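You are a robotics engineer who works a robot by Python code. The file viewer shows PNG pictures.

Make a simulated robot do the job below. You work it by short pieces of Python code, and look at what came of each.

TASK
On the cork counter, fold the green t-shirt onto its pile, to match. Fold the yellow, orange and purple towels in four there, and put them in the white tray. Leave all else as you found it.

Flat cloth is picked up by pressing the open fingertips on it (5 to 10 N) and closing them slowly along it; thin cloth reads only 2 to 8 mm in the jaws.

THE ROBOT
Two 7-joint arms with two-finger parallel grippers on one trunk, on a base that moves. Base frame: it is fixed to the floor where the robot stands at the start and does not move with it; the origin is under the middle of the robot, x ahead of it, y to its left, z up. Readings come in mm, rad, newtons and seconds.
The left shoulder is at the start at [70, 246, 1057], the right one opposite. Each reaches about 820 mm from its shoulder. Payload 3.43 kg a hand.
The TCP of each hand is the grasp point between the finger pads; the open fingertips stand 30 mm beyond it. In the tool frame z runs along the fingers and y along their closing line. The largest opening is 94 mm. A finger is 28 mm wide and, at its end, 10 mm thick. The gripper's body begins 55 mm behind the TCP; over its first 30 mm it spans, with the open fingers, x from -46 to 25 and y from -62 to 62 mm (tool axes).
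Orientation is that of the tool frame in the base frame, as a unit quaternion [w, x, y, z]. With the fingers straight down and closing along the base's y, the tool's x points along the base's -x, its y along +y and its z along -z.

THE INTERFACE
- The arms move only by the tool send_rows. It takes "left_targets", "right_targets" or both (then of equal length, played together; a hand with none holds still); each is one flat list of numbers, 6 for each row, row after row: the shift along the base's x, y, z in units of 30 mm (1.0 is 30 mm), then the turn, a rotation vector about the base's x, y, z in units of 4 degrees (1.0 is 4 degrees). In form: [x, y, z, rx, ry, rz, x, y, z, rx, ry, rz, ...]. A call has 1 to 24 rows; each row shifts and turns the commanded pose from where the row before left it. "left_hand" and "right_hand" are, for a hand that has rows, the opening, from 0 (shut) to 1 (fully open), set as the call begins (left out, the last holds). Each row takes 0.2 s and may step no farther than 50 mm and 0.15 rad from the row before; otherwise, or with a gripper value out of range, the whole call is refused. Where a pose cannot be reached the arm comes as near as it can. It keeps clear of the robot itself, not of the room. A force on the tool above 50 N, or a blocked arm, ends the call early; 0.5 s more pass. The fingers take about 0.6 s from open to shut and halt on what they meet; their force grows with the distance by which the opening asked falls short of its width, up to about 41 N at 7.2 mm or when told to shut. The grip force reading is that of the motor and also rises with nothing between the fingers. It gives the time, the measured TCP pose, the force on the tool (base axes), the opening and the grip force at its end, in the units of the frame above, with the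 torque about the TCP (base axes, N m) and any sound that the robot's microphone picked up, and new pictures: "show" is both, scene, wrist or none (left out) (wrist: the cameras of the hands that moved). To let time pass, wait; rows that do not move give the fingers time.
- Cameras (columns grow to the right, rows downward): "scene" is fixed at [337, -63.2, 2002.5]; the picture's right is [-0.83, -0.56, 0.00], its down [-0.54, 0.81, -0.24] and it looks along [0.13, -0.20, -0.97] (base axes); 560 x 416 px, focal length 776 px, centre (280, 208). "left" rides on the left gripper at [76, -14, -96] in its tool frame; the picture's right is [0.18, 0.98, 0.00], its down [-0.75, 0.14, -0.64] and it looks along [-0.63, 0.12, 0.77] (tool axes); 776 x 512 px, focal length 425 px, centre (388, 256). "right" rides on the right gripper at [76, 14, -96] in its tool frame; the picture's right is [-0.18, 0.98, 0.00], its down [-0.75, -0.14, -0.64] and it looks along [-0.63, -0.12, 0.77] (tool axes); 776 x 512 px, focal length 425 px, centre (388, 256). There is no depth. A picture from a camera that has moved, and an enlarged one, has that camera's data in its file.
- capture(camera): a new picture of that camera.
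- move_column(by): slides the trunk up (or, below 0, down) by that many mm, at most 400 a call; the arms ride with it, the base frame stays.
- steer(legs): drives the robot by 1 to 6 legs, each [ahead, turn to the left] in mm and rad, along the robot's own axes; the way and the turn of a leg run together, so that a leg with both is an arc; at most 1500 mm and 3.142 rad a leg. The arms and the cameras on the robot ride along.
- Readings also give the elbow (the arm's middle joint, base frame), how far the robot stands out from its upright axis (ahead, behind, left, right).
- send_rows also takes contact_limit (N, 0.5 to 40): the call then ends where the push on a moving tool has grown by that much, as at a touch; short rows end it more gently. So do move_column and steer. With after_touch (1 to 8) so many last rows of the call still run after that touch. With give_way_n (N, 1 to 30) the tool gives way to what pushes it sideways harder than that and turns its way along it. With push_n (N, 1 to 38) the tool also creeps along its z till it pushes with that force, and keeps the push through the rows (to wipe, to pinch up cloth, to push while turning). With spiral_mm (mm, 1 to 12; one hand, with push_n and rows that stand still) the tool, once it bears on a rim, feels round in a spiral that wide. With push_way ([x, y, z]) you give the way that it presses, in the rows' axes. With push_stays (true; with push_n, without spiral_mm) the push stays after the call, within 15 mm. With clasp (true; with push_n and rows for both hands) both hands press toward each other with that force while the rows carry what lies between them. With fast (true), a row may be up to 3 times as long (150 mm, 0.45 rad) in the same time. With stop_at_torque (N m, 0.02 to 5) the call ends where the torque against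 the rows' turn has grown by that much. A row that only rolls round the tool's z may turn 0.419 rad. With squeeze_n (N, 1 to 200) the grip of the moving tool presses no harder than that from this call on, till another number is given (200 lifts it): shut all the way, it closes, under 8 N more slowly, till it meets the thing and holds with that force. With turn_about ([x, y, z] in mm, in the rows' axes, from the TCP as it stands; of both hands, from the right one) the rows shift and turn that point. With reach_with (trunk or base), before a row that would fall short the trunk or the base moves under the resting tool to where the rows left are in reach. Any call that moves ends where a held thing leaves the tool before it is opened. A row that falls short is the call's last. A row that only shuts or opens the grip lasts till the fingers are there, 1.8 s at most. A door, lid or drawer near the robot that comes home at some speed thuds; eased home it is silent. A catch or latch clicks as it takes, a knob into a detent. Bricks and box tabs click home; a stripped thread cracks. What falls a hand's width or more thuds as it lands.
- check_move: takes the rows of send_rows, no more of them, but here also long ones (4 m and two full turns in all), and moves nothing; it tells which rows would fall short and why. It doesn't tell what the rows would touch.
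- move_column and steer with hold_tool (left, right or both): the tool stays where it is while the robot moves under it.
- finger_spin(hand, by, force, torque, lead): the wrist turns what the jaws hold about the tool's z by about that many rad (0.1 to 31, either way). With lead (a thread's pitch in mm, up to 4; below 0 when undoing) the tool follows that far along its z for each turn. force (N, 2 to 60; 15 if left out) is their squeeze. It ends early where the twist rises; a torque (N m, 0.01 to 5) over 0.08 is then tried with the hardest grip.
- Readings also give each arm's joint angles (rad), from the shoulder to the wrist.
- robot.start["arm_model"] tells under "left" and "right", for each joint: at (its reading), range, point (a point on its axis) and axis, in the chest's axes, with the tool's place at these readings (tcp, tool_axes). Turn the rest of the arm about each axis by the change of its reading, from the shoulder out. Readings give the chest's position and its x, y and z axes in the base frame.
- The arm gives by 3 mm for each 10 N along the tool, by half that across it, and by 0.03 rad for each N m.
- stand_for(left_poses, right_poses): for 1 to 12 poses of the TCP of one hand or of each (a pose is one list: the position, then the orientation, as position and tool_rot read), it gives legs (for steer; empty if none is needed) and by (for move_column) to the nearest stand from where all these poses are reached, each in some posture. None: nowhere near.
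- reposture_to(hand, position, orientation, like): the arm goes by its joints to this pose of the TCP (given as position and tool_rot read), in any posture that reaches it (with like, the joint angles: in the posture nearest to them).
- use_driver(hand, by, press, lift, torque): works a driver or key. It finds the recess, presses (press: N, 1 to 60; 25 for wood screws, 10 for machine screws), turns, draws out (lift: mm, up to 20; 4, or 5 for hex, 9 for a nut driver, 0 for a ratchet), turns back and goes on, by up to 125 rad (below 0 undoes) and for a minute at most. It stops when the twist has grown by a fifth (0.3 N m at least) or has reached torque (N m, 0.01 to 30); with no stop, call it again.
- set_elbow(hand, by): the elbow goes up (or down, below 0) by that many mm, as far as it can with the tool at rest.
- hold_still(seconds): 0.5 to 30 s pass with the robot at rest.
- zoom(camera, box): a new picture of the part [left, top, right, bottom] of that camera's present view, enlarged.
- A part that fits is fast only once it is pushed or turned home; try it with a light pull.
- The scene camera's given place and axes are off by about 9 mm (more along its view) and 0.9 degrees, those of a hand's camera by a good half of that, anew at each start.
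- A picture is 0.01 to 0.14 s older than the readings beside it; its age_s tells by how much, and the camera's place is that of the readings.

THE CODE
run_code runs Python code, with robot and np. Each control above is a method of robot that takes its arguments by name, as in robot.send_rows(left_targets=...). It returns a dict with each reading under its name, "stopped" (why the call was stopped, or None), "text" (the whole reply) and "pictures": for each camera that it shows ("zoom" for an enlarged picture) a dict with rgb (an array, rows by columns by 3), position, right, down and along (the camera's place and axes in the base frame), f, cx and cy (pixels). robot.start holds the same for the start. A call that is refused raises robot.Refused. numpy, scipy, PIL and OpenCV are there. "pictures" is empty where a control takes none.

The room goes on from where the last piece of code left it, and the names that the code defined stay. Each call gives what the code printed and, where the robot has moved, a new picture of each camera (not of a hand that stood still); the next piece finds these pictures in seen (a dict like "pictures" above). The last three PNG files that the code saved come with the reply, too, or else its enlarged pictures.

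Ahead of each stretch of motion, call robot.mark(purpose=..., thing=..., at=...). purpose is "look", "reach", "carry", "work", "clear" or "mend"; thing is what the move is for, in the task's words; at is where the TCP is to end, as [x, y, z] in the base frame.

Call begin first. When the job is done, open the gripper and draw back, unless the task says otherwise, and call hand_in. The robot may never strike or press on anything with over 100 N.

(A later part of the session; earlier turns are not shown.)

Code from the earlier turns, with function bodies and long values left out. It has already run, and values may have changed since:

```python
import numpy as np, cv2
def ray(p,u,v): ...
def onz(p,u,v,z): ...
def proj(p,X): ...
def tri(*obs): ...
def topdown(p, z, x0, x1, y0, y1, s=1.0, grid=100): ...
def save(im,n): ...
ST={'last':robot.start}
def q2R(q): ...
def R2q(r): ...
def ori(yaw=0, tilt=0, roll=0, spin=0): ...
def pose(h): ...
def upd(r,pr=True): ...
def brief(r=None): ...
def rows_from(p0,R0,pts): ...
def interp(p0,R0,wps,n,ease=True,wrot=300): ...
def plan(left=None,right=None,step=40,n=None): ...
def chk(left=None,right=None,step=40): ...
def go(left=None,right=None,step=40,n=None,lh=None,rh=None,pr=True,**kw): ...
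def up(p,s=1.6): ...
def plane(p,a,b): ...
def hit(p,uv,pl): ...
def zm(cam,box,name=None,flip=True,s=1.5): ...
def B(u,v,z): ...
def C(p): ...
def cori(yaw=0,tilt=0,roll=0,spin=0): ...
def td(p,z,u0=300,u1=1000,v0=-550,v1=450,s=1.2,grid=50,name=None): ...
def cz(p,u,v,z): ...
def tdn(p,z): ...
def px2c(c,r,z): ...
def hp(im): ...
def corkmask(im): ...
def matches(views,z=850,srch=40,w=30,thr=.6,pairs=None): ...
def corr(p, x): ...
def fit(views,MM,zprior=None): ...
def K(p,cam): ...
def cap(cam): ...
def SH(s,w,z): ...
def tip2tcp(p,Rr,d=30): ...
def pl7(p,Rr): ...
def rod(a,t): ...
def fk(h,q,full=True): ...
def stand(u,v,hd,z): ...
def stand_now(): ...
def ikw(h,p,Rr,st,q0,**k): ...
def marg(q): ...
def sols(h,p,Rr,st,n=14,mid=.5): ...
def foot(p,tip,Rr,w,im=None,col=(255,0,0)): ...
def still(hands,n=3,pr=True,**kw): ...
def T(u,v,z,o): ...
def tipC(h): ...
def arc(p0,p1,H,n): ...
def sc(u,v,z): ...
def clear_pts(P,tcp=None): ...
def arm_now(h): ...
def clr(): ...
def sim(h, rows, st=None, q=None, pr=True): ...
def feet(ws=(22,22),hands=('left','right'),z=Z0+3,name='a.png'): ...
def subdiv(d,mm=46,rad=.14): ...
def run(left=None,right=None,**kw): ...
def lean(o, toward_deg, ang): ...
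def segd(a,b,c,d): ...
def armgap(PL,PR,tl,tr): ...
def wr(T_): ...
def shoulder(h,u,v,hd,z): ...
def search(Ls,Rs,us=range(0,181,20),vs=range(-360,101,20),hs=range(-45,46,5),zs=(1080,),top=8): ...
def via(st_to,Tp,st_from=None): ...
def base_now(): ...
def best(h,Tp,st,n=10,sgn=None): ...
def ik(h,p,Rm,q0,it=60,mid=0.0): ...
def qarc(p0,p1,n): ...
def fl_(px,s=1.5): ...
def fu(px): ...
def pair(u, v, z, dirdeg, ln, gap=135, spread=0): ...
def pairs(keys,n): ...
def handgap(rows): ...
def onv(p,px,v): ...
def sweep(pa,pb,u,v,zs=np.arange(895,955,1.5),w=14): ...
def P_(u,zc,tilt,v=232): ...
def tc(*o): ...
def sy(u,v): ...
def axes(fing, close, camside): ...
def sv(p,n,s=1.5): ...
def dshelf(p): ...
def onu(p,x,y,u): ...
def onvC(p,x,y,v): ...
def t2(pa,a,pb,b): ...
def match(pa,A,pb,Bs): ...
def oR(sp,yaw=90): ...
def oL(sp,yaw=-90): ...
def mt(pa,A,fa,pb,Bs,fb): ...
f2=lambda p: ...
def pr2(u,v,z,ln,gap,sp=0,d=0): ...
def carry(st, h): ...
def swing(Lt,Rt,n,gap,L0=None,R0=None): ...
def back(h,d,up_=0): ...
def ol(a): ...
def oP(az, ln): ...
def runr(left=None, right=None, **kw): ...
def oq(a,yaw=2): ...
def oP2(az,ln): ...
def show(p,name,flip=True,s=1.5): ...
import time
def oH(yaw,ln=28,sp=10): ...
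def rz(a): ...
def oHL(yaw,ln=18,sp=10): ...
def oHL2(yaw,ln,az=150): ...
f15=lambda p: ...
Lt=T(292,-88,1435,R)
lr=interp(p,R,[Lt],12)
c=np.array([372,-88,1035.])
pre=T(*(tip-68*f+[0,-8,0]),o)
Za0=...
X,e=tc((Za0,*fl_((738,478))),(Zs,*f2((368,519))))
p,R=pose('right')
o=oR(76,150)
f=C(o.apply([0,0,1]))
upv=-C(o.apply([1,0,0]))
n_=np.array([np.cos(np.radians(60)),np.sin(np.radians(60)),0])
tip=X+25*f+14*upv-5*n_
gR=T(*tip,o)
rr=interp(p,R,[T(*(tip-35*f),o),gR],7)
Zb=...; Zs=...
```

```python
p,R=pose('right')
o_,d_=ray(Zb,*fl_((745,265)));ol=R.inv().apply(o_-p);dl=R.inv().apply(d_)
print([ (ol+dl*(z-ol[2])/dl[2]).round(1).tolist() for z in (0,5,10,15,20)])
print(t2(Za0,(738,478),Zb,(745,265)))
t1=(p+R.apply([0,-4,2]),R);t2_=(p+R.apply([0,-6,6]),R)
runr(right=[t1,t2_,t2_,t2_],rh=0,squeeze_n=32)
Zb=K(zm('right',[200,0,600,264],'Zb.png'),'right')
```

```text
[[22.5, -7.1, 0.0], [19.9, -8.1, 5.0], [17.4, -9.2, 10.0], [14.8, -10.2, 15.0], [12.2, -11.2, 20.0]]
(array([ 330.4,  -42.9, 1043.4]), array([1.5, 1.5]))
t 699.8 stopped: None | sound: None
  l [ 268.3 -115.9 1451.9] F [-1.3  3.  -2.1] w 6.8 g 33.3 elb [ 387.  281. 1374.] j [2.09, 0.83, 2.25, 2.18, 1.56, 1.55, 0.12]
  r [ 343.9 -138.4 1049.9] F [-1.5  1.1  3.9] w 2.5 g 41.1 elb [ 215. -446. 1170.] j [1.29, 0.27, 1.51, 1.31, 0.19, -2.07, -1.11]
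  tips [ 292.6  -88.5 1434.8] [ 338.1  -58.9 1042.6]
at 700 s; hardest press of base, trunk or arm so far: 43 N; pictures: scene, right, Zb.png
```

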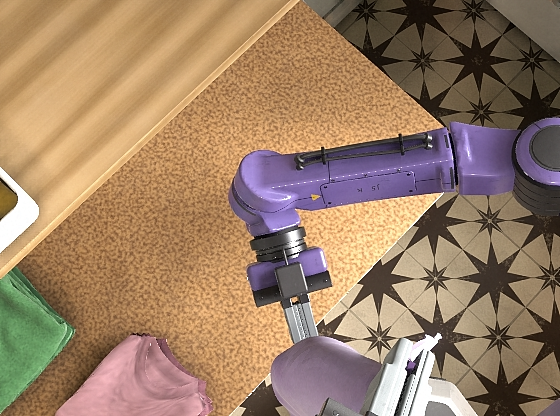

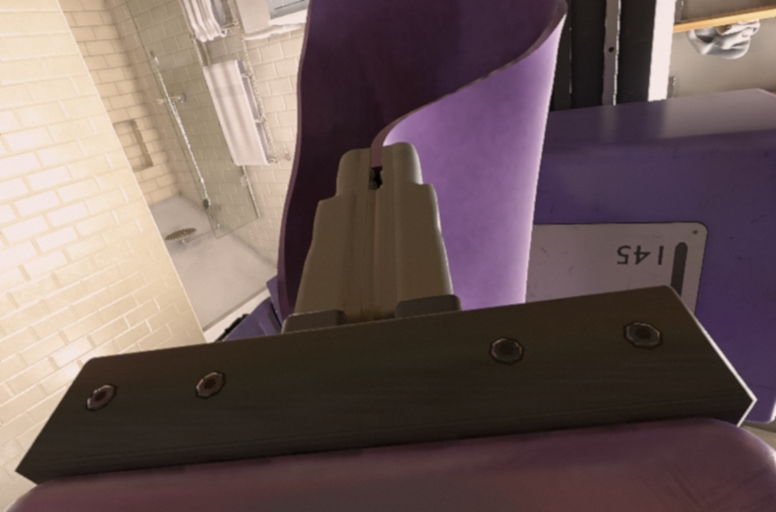

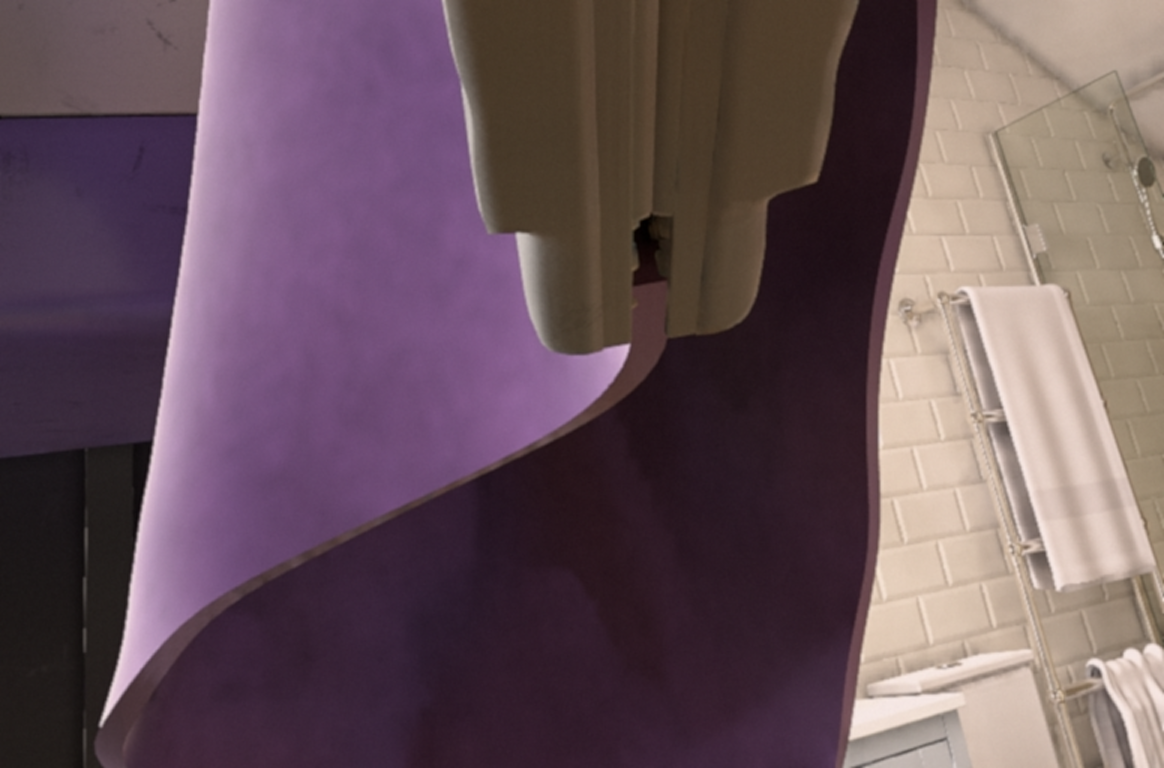

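```python
pl0,ol0=pose('left');pr0,or0=pose('right')
wl=[T(350,-65,1428,oHL2(-200,40,130)),T(420,-40,1415,oHL2(-140,20,160))]
wr=[T(345,-140,1060,oR(72,115)),T(372,-220,1092,oR(60,78))]
n=20
lr=interp(pl0,ol0,wl,n);rr=interp(pr0,or0,wr,n)
sim('left',lr);sim('right',rr);print(handgap(lr),handgap(rr))
def tipof(a): return C(a[0]+a[1].apply([0,0,30]))
print([int(np.linalg.norm(tipof(a)-tipof(b))) for a,b in zip(lr,rr)])
if runr(left=lr,right=rr,check=True):
    robot.mark(purpose='work',thing='purple towel',at=list(map(float,pr2(430,-205,1200,10,400,3)[1][0])))
    runr(left=lr,right=rr);clr()
    Rh=cap('right');show(Rh,'Rh.png')
```

```text
left err 0 margin 0.33 gaps [292, 296, 301, 306, 310, 315, 319, 318, 311, 305, 299, 292, 285, 277, 268, 259, 250, 240, 229, 223] elbow end [ 305.  276. 1458.] [2.46, 0.54, 1.66, 1.6, 1.23, 2.34, 1.2]
right err 0 margin 0.26 gaps [89, 93, 98, 105, 112, 120, 128, 138, 148, 157, 165, 173, 183, 192, 202, 212, 222, 229, 236, 239] elbow end [  53. -589. 1238.] [1.37, 1.41, 1.62, 2.26, -0.54, -0.91, -0.89]
hand: shelf gap 175, lowest z 1443 hand: shelf gap 153, lowest z 973
[393, 390, 386, 383, 381, 379, 377, 376, 375, 374, 372, 370, 369, 369, 368, 368, 369, 370, 371, 372]
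20 every row is in reach
t 704.7 stopped: None | sound: None
  l [ 397.2 -110.3 1443. ] F [-0.5  0.5 -0.9] w 6.8 g 33.4 elb [ 349.  217. 1459.] j [2.47, 0.54, 1.64, 1.6, 1.24, 2.33, 1.2]
  r [ 316.4 -308.1 1107.3] F [-1.   0.4  4.7] w 2.5 g 41.5 elb [ -54. -590. 1239.] j [1.4, 1.41, 1.58, 2.25, -0.53, -0.91, -0.9]
  tips [ 420.3  -39.6 1414.8] [ 372.6 -219.8 1092.4]
   left elbow [ 304.  277. 1459.] wrist [ 350.  -13. 1622.] shelf gap [321. 229. 223.]
   right elbow [  54. -589. 1239.] wrist [ 333. -406. 1201.] shelf gap [523. 247. 239.]
at 705 s; hardest press of base, trunk or arm so far: 43 N; pictures: scene, right, left, Rh.png
```

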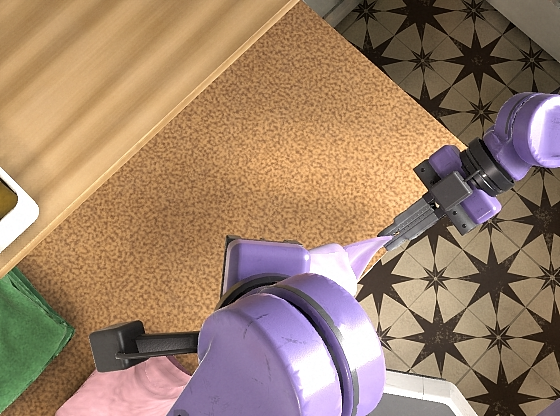

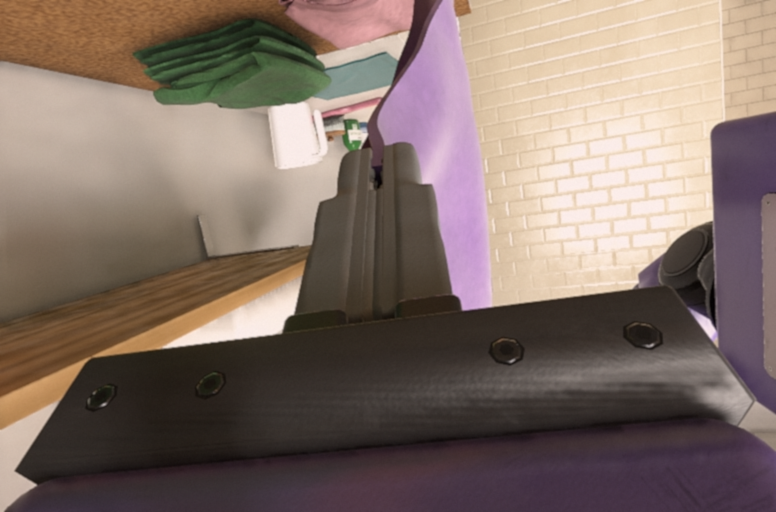

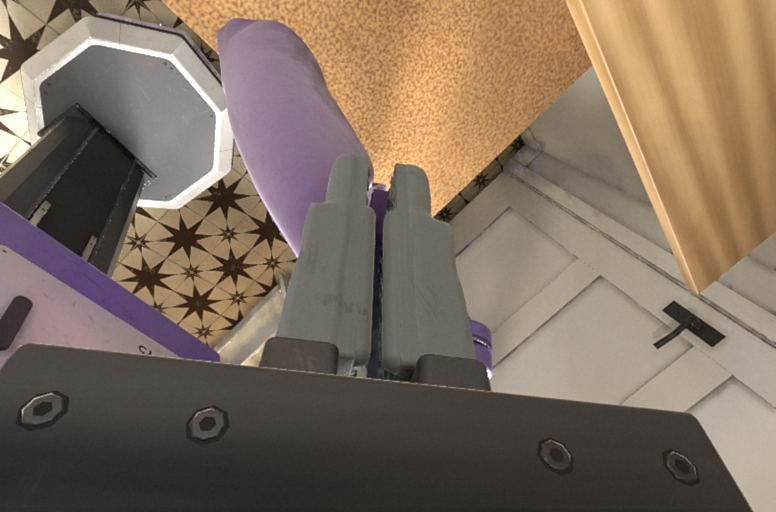

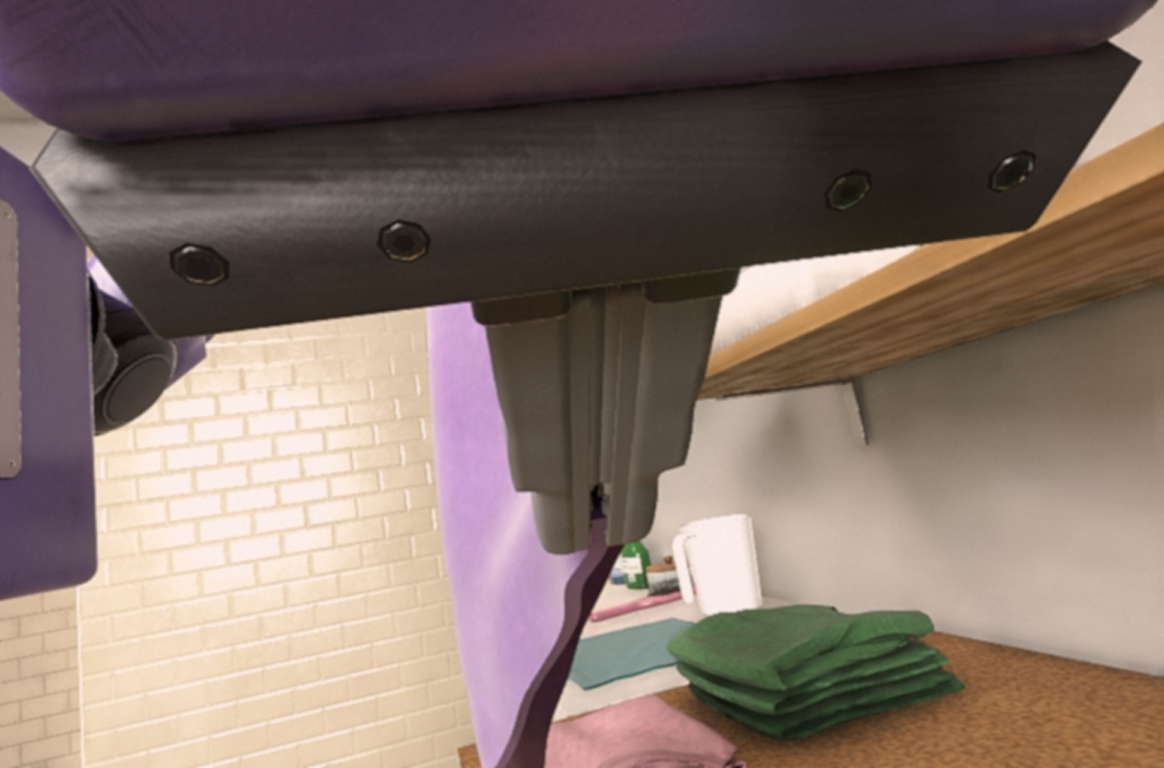

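```python
Lt,Rt=pr2(430,-205,1200,10,395,3)
Ls,Rs=swing(Lt,Rt,16,20)
sim('left',Ls);sim('right',Rs);print(handgap(Ls),handgap(Rs))
print([int(np.linalg.norm(tipof(a)-tipof(b))) for a,b in zip(Ls,Rs)])
if runr(left=Ls,right=Rs,check=True):
    runr(left=Ls,right=Rs);clr()
    Rh=cap('right');show(Rh,'Rh.png');Lh=cap('left');show(Lh,'Lh.png')
```

```text
left err 0 margin 0.41 gaps [223, 223, 223, 223, 223, 223, 224, 226, 228, 232, 237, 244, 251, 247, 234, 227] elbow end [ 358.  330. 1342.] [1.97, 0.79, 1.68, 2.1, 1.13, 2.1, 2.37]
right err 0 margin 0.27 gaps [236, 231, 227, 224, 221, 219, 218, 218, 218, 219, 220, 221, 223, 224, 226, 227] elbow end [ 118. -572. 1303.] [1.92, 1.15, 1.65, 1.9, -0.62, -2.13, -0.24]
hand: shelf gap 176, lowest z 1271 hand: shelf gap 175, lowest z 1068
[370, 368, 366, 364, 362, 362, 362, 363, 365, 368, 371, 376, 381, 386, 391, 395]
16 every row is in reach
t 712.7 stopped: None | sound: None
  l [ 416.1  -83.6 1229.5] F [-0.7  0.1 -0.5] w 6.8 g 33.3 elb [ 412.  259. 1339.] j [1.96, 0.79, 1.7, 2.1, 1.11, 2.11, 2.37]
  r [ 343.  -475.1 1229.8] F [-0.4  0.5 -0.1] w 2.5 g 41.1 elb [  12. -585. 1300.] j [1.89, 1.16, 1.68, 1.91, -0.62, -2.15, -0.23]
  tips [ 429.8   -8.  1200. ] [ 429.1 -403.1 1200.3]
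   left elbow [ 358.  330. 1339.] wrist [ 390.    5. 1417.] shelf gap [249. 252. 229.]
   right elbow [ 119. -573. 1300.] wrist [ 390. -414. 1417.] shelf gap [467. 268. 229.]
at 713 s; hardest press of base, trunk or arm so far: 43 N; pictures: scene, right, left, Rh.png, Lh.png
```

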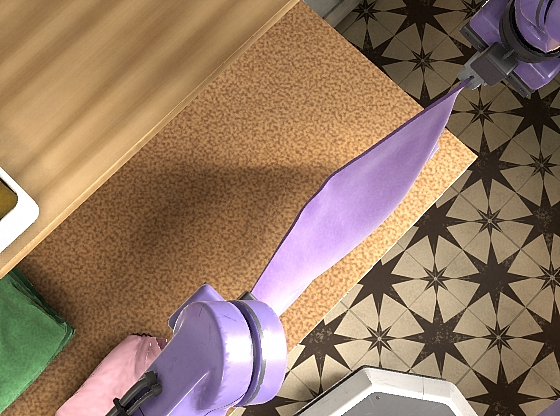

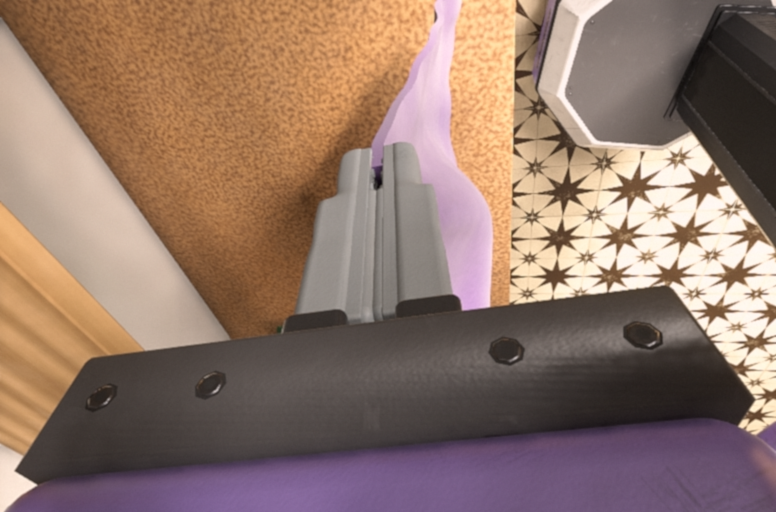

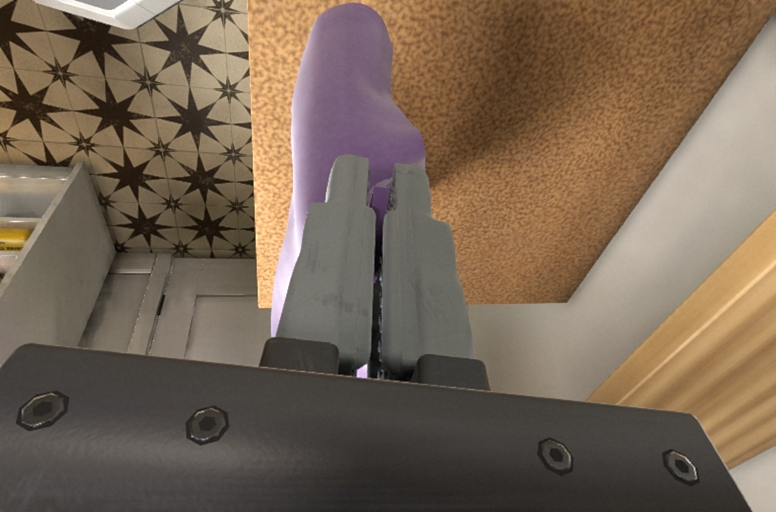

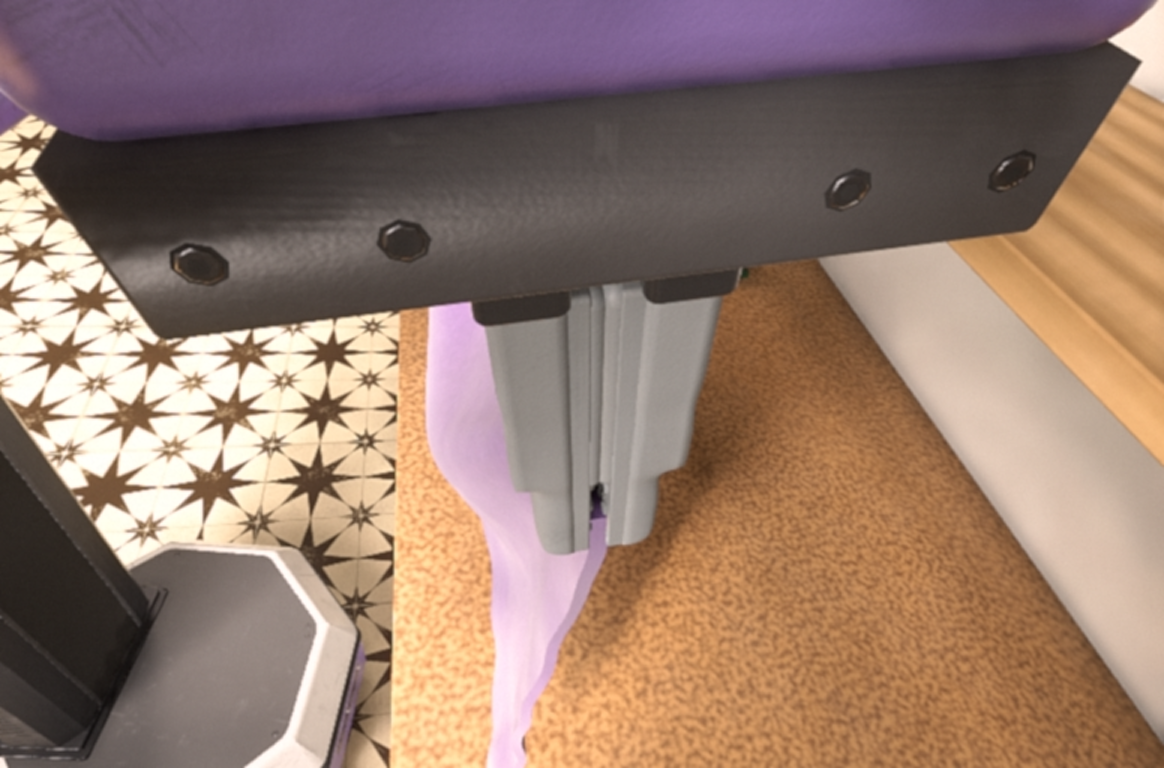

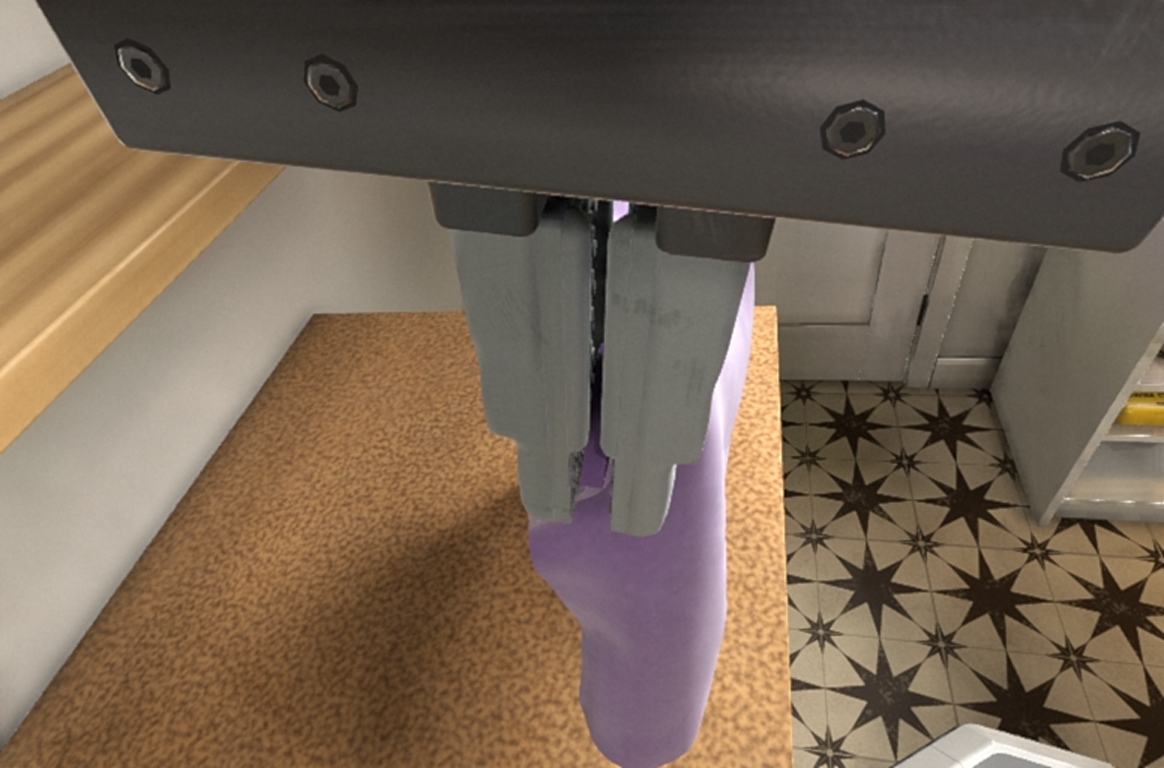

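```python
Zl=K(zm('left',[200,0,560,238],'Zl.png'),'left')
Zs=K(zm('scene',[100,60,490,350],'Zs.png',flip=False,s=1.6),'scene')
Zr=K(zm('right',[260,0,600,224],'Zr.png'),'right')
```

```text
at 716 s; hardest press of base, trunk or arm so far: 43 N; pictures: Zl.png, Zs.png, Zr.png
```

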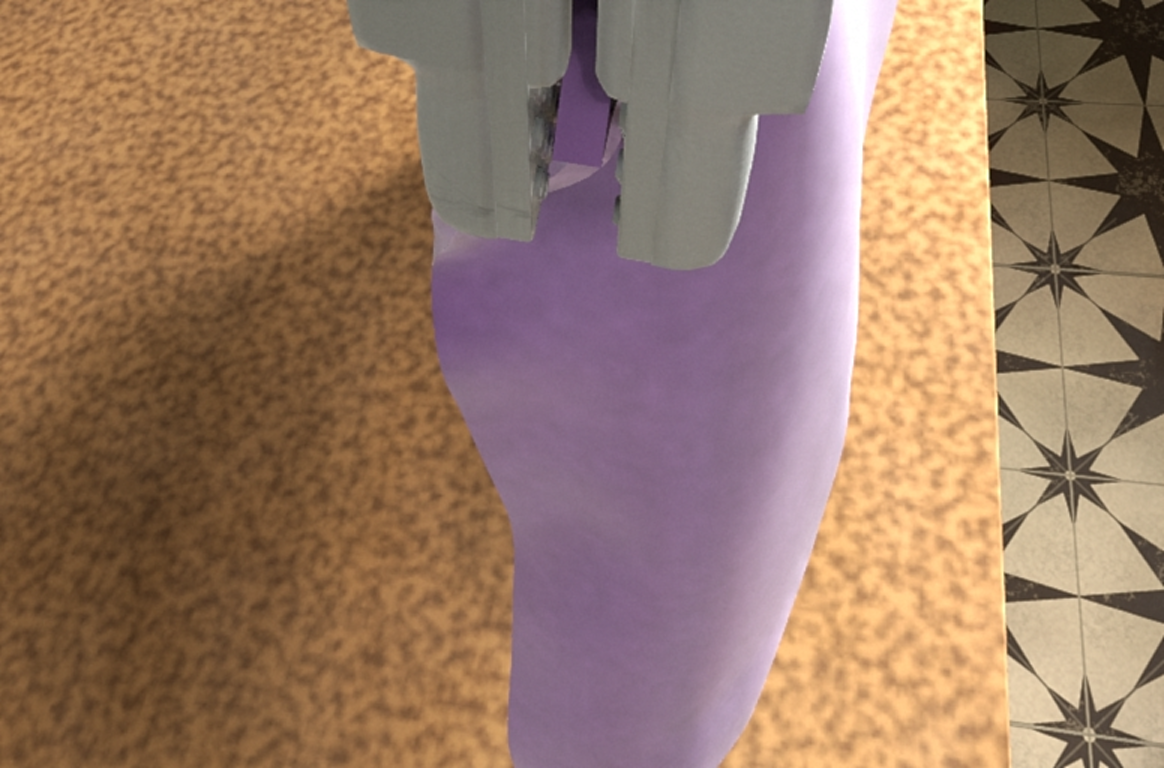

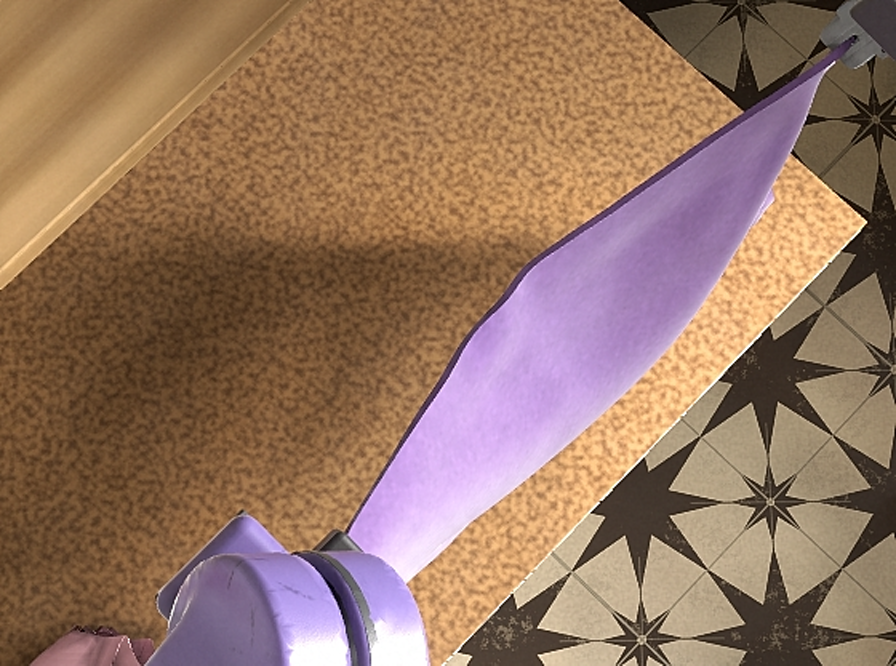

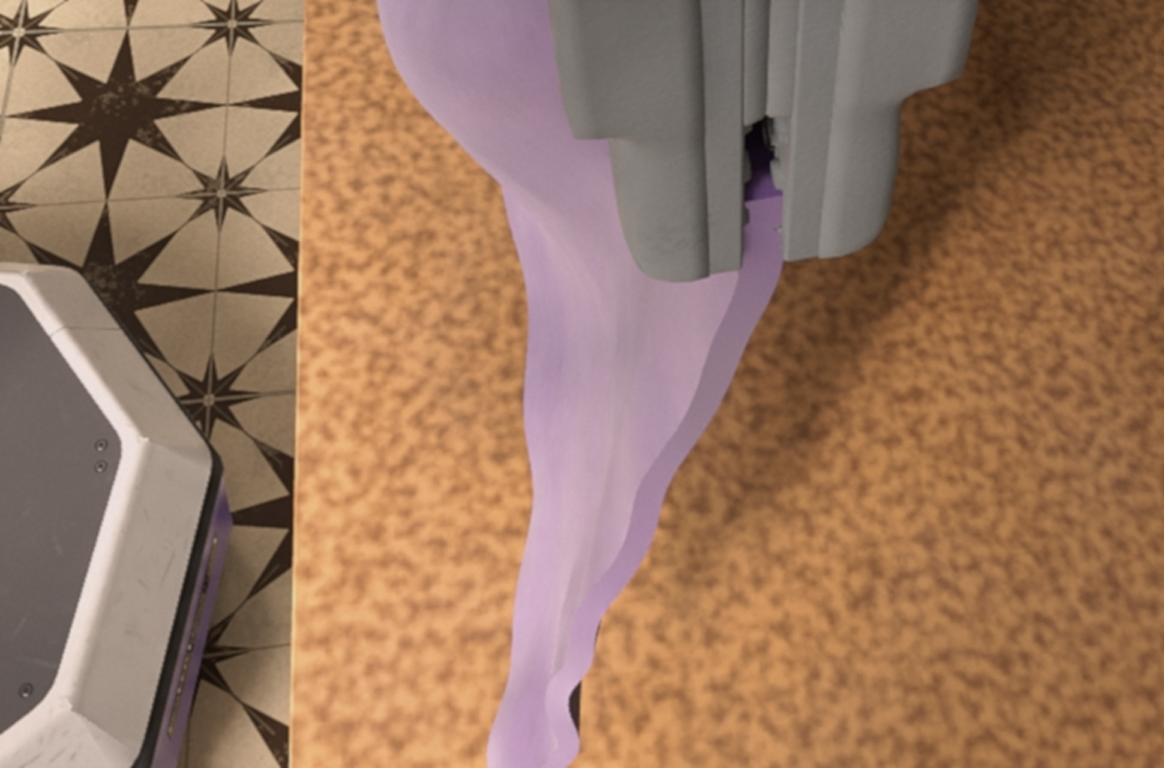

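```python
def pr3(u,v,z,ln,gap,spL=-12,spR=0,dyL=0):
    oL_=lean(lean(cori(-90+dyL),90,spL),180,ln);oR_=lean(lean(cori(90),-90,spR),180,ln)
    return T(u,v+gap/2,z,oL_),T(u,v-gap/2,z,oR_)
Lt,Rt=pr3(430,-205,1195,10,421,-16,0,12)
lr=interp(*pose('left'),[Lt],7);rr=interp(*pose('right'),[Rt],7)
sim('left',lr)
if runr(left=lr,right=rr,check=True):
    runr(left=lr,right=rr)
    r=still(['left','right'],6)
    print(r['left_mean force'],r['right_mean force'])
    Zl=K(zm('left',[200,0,560,238],'Zl.png'),'left')
```

```text
left err 0 margin 0.42 gaps [228, 228, 227, 225, 224, 221, 220] elbow end [ 364.  279. 1383.] [2.12, 0.59, 1.48, 1.98, 1.0, 2.38, 2.44]
7 every row is in reach
t 717.7 stopped: None | sound: None
  l [ 417.3  -80.3 1223.3] F [ 0.2 -0.4 -0.2] w 6.8 g 32.8 elb [ 408.  208. 1383.] j [2.12, 0.59, 1.48, 1.99, 1.0, 2.38, 2.45]
  r [ 341.9 -486.4 1224. ] F [-0.6  0.2  0.2] w 2.5 g 41.2 elb [  11. -585. 1300.] j [1.9, 1.16, 1.66, 1.91, -0.65, -2.17, -0.22]
  tips [ 430.     5.3 1194.9] [ 430.  -416.  1194.5]
t 719.0 stopped: None | sound: None
  l [ 417.3  -80.1 1223.3] F [ 0.3 -0.3  0.2] w 6.8 g 33.0 elb [ 408.  208. 1383.] j [2.12, 0.59, 1.48, 1.99, 1.0, 2.37, 2.45]
  r [ 341.9 -486.1 1224.1] F [-0.3  0.3  0.4] w 2.5 g 41.2 elb [  11. -585. 1300.] j [1.9, 1.16, 1.66, 1.91, -0.65, -2.17, -0.22]
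[0.16, -0.4, 0.02] [-0.39, 0.25, 0.25]
at 719 s; hardest press of base, trunk or arm so far: 43 N; pictures: scene, right, left, Zl.png
```

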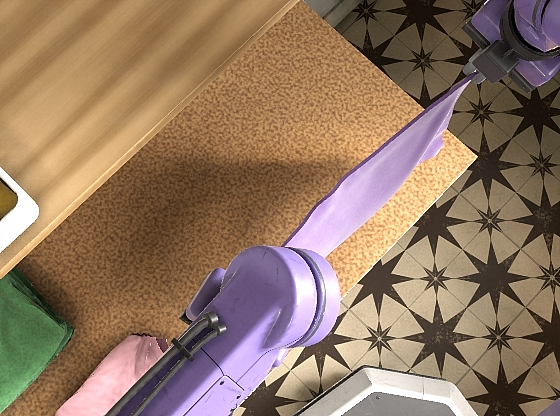

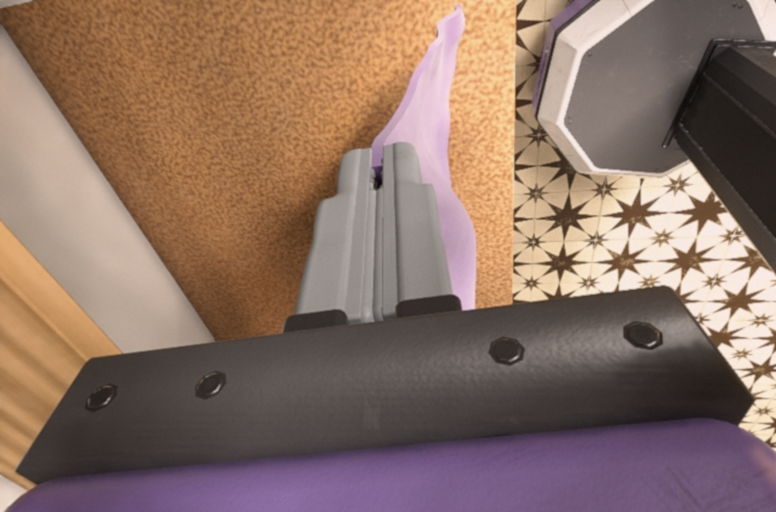

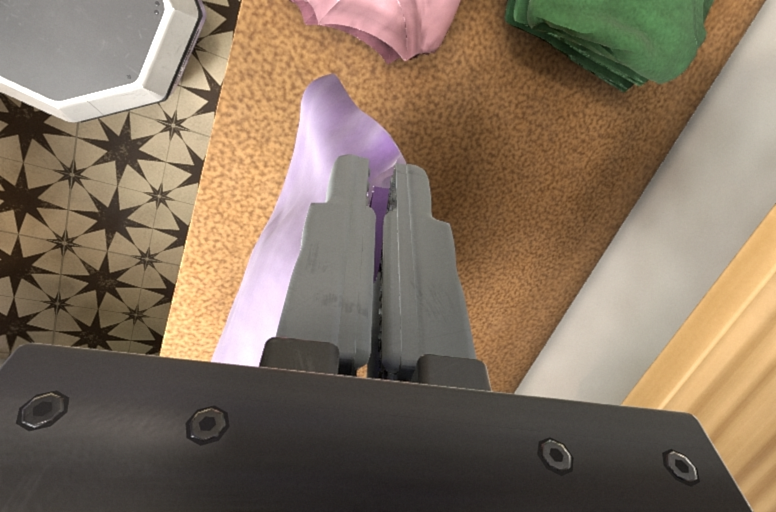

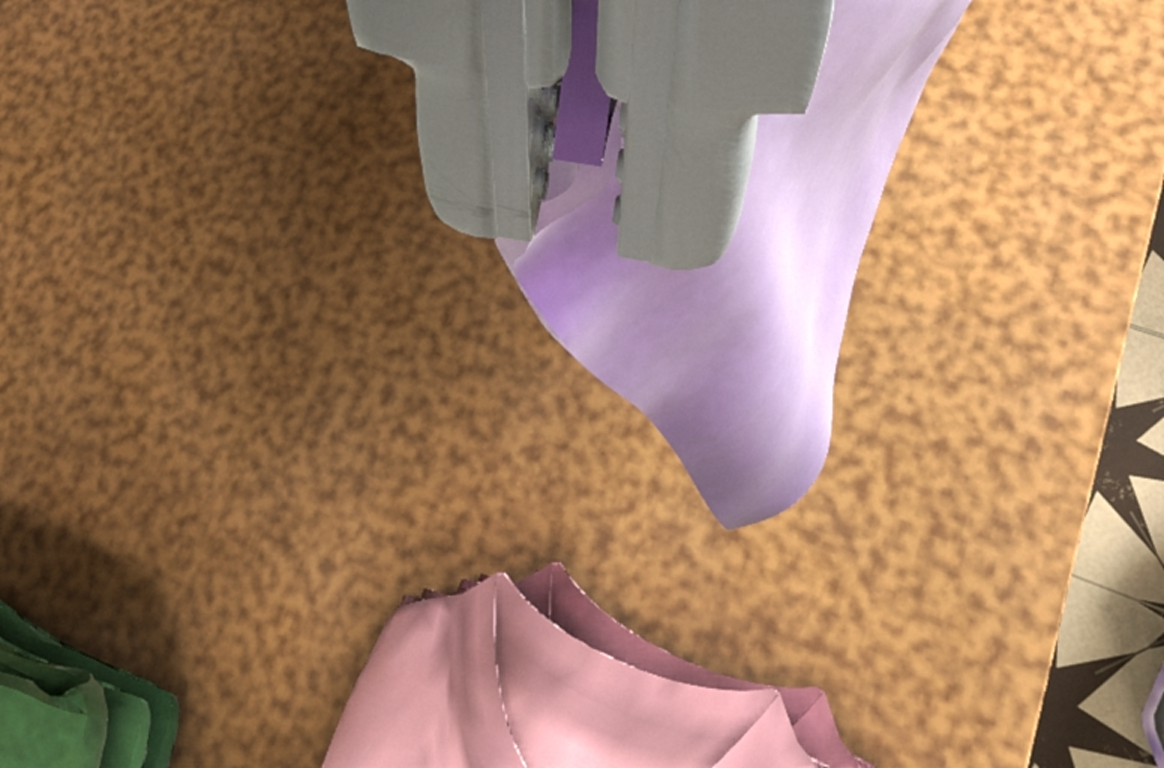

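```python
Lt,Rt=pr3(427,-205,1170,10,432,-14,0,8)
lr=interp(*pose('left'),[Lt],4);rr=interp(*pose('right'),[Rt],4)
runr(left=lr+[Lt]*3,right=rr+[Rt]*3)
r=ST['last'];print(r.get('left_mean force'),r.get('right_mean force'))
Zl=K(zm('left',[200,0,560,238],'Zl.png'),'left')
Zr=K(zm('right',[260,0,600,224],'Zr.png'),'right')
```

```text
t 724.8 stopped: None | sound: None
  l [ 415.8  -73.3 1198.7] F [ 0.2 -1.5 -0.2] w 6.8 g 33.2 elb [ 414.  220. 1366.] j [2.06, 0.64, 1.49, 2.06, 0.99, 2.31, 2.45]
  r [ 337.7 -490.5 1199.6] F [0.2 0.6 0.5] w 2.5 g 41.2 elb [   1. -588. 1290.] j [1.85, 1.2, 1.65, 1.95, -0.73, -2.1, -0.27]
  tips [ 427.2   11.1 1170.1] [ 426.7 -420.8 1170.1]
[0.01, -1.49, -0.29] [0.13, 0.54, 0.5]
at 726 s; hardest press of base, trunk or arm so far: 43 N; pictures: scene, right, left, Zl.png, Zr.png
```

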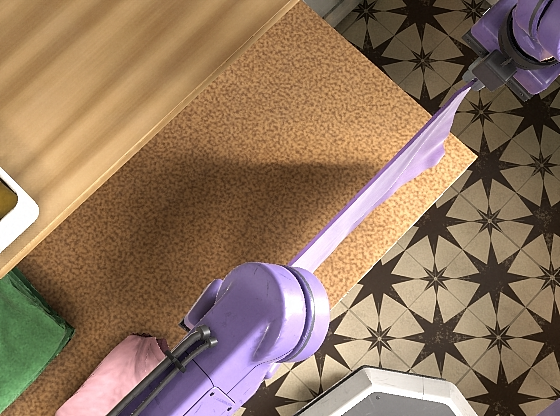

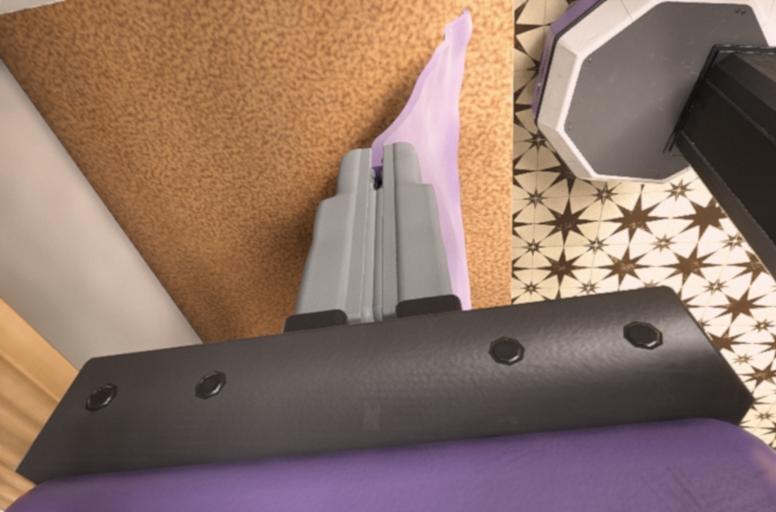

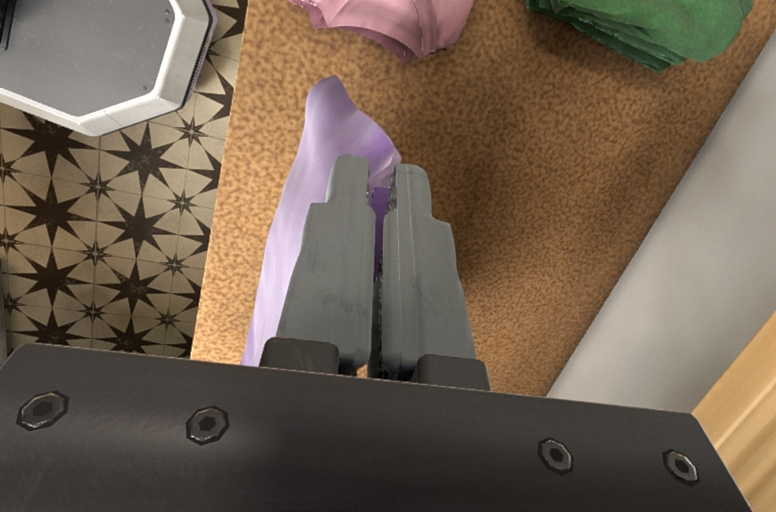

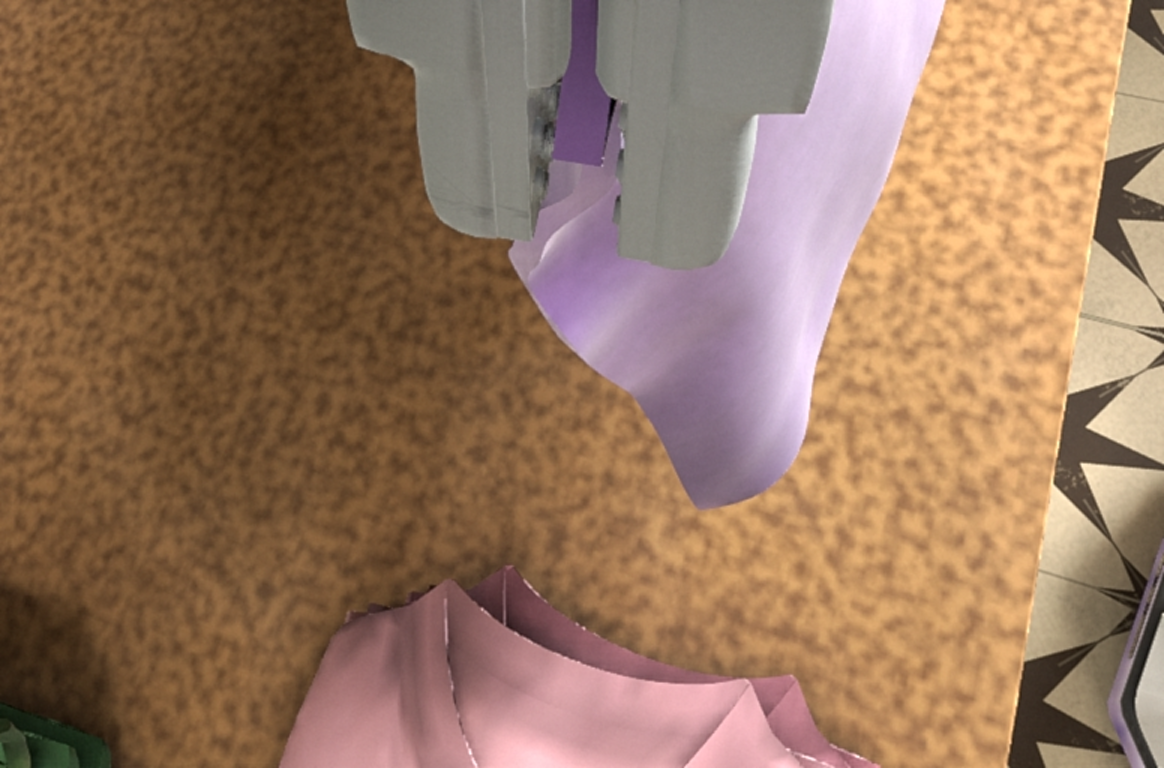

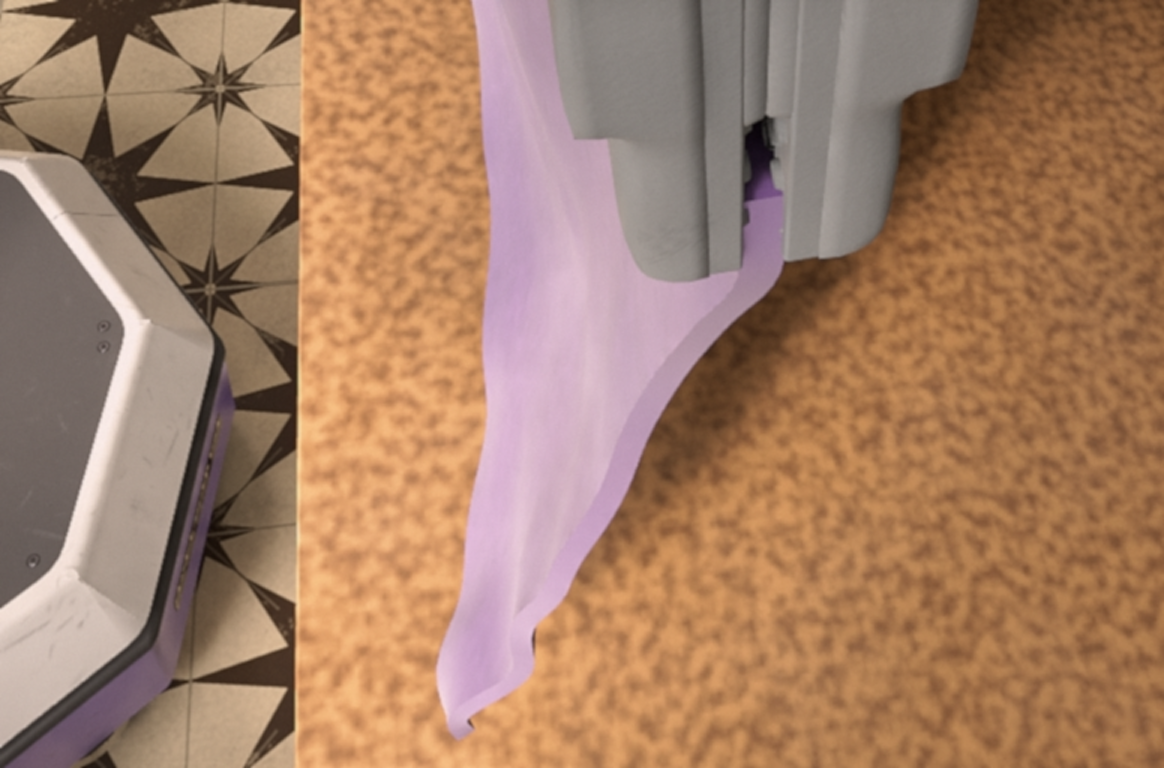

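```python
def pairs3(keys,n):
    k=np.array(keys,float);w=np.array([1,1,1,4,1,4,4,4])
    d=np.r_[0,np.cumsum(np.linalg.norm(np.diff(k,axis=0)*w,axis=1))]
    ww=np.ones(n);ww[0]=ww[-1]=.55;s=np.cumsum(ww)/ww.sum()*d[-1]
    P=[pr3(*[np.interp(x,d,k[:,j]) for j in range(k.shape[1])]) for x in s]
    return [p[0] for p in P],[p[1] for p in P]
keys=[(427,-205,1170,10,432,-14,0,8),(408,-205,1140,10,432,-14,0,6),(410,-205,1108,11,432,-13,0,4),(480,-205,1090,16,431,-12,0,2),(545,-205,1035,24,431,-12,0,0),(608,-205,988,31,431,-12,0,0),(660,-205,952,36,431,-12,0,0)]
Ls,Rs=pairs3(keys,24)
sim('left',Ls);sim('right',Rs);print(handgap(Ls),handgap(Rs))
if runr(left=Ls,right=Rs,check=True):
    robot.mark(purpose='carry',thing='purple towel',at=list(map(float,Rs[-1][0])))
    runr(left=Ls,right=Rs);clr()
    S=cap('scene');save(td(S,864,340,760,-500,100,s=1.8),'td.png')
```

```text
left err 0 margin 0.33 gaps [212, 215, 215, 211, 204, 191, 178, 165, 151, 141, 132, 123, 115, 107, 99, 90, 83, 77, 73, 69, 67, 65, 63, 61] elbow end [ 404.  254. 1238.] [1.56, 0.52, 1.24, 1.58, 0.41, 1.57, 2.63]
right err 0 margin 0.43 gaps [215, 217, 217, 213, 206, 192, 179, 166, 153, 143, 133, 125, 116, 108, 100, 92, 84, 78, 73, 69, 67, 65, 63, 62] elbow end [ 216. -518. 1195.] [1.32, 0.77, 1.6, 1.34, -1.77, -0.96, -0.78]
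hand: shelf gap 57, lowest z 975 hand: shelf gap 57, lowest z 984
24 every row is in reach
t 731.7 stopped: None | sound: None
  l [ 633.2 -112.9  975.9] F [-0.3 -0.7 -1.1] w 6.8 g 33.6 elb [ 443.  176. 1236.] j [1.55, 0.52, 1.25, 1.57, 0.41, 1.57, 2.61]
  r [ 555.2 -530.9  976.1] F [-0.7  0.1  1.4] w 2.5 g 40.9 elb [ 118. -548. 1192.] j [1.3, 0.77, 1.63, 1.33, -1.76, -0.97, -0.8]
  tips [660.3  10.6 952. ] [ 660.1 -420.6  951.7]
   left elbow [ 404.  254. 1236.] wrist [ 534.  -35. 1127.] shelf gap [175.  61.  62.]
   right elbow [ 216. -517. 1192.] wrist [ 532. -422. 1131.] shelf gap [361.  61.  62.]
at 732 s; hardest press of base, trunk or arm so far: 43 N; pictures: scene, right, left, td.png
```

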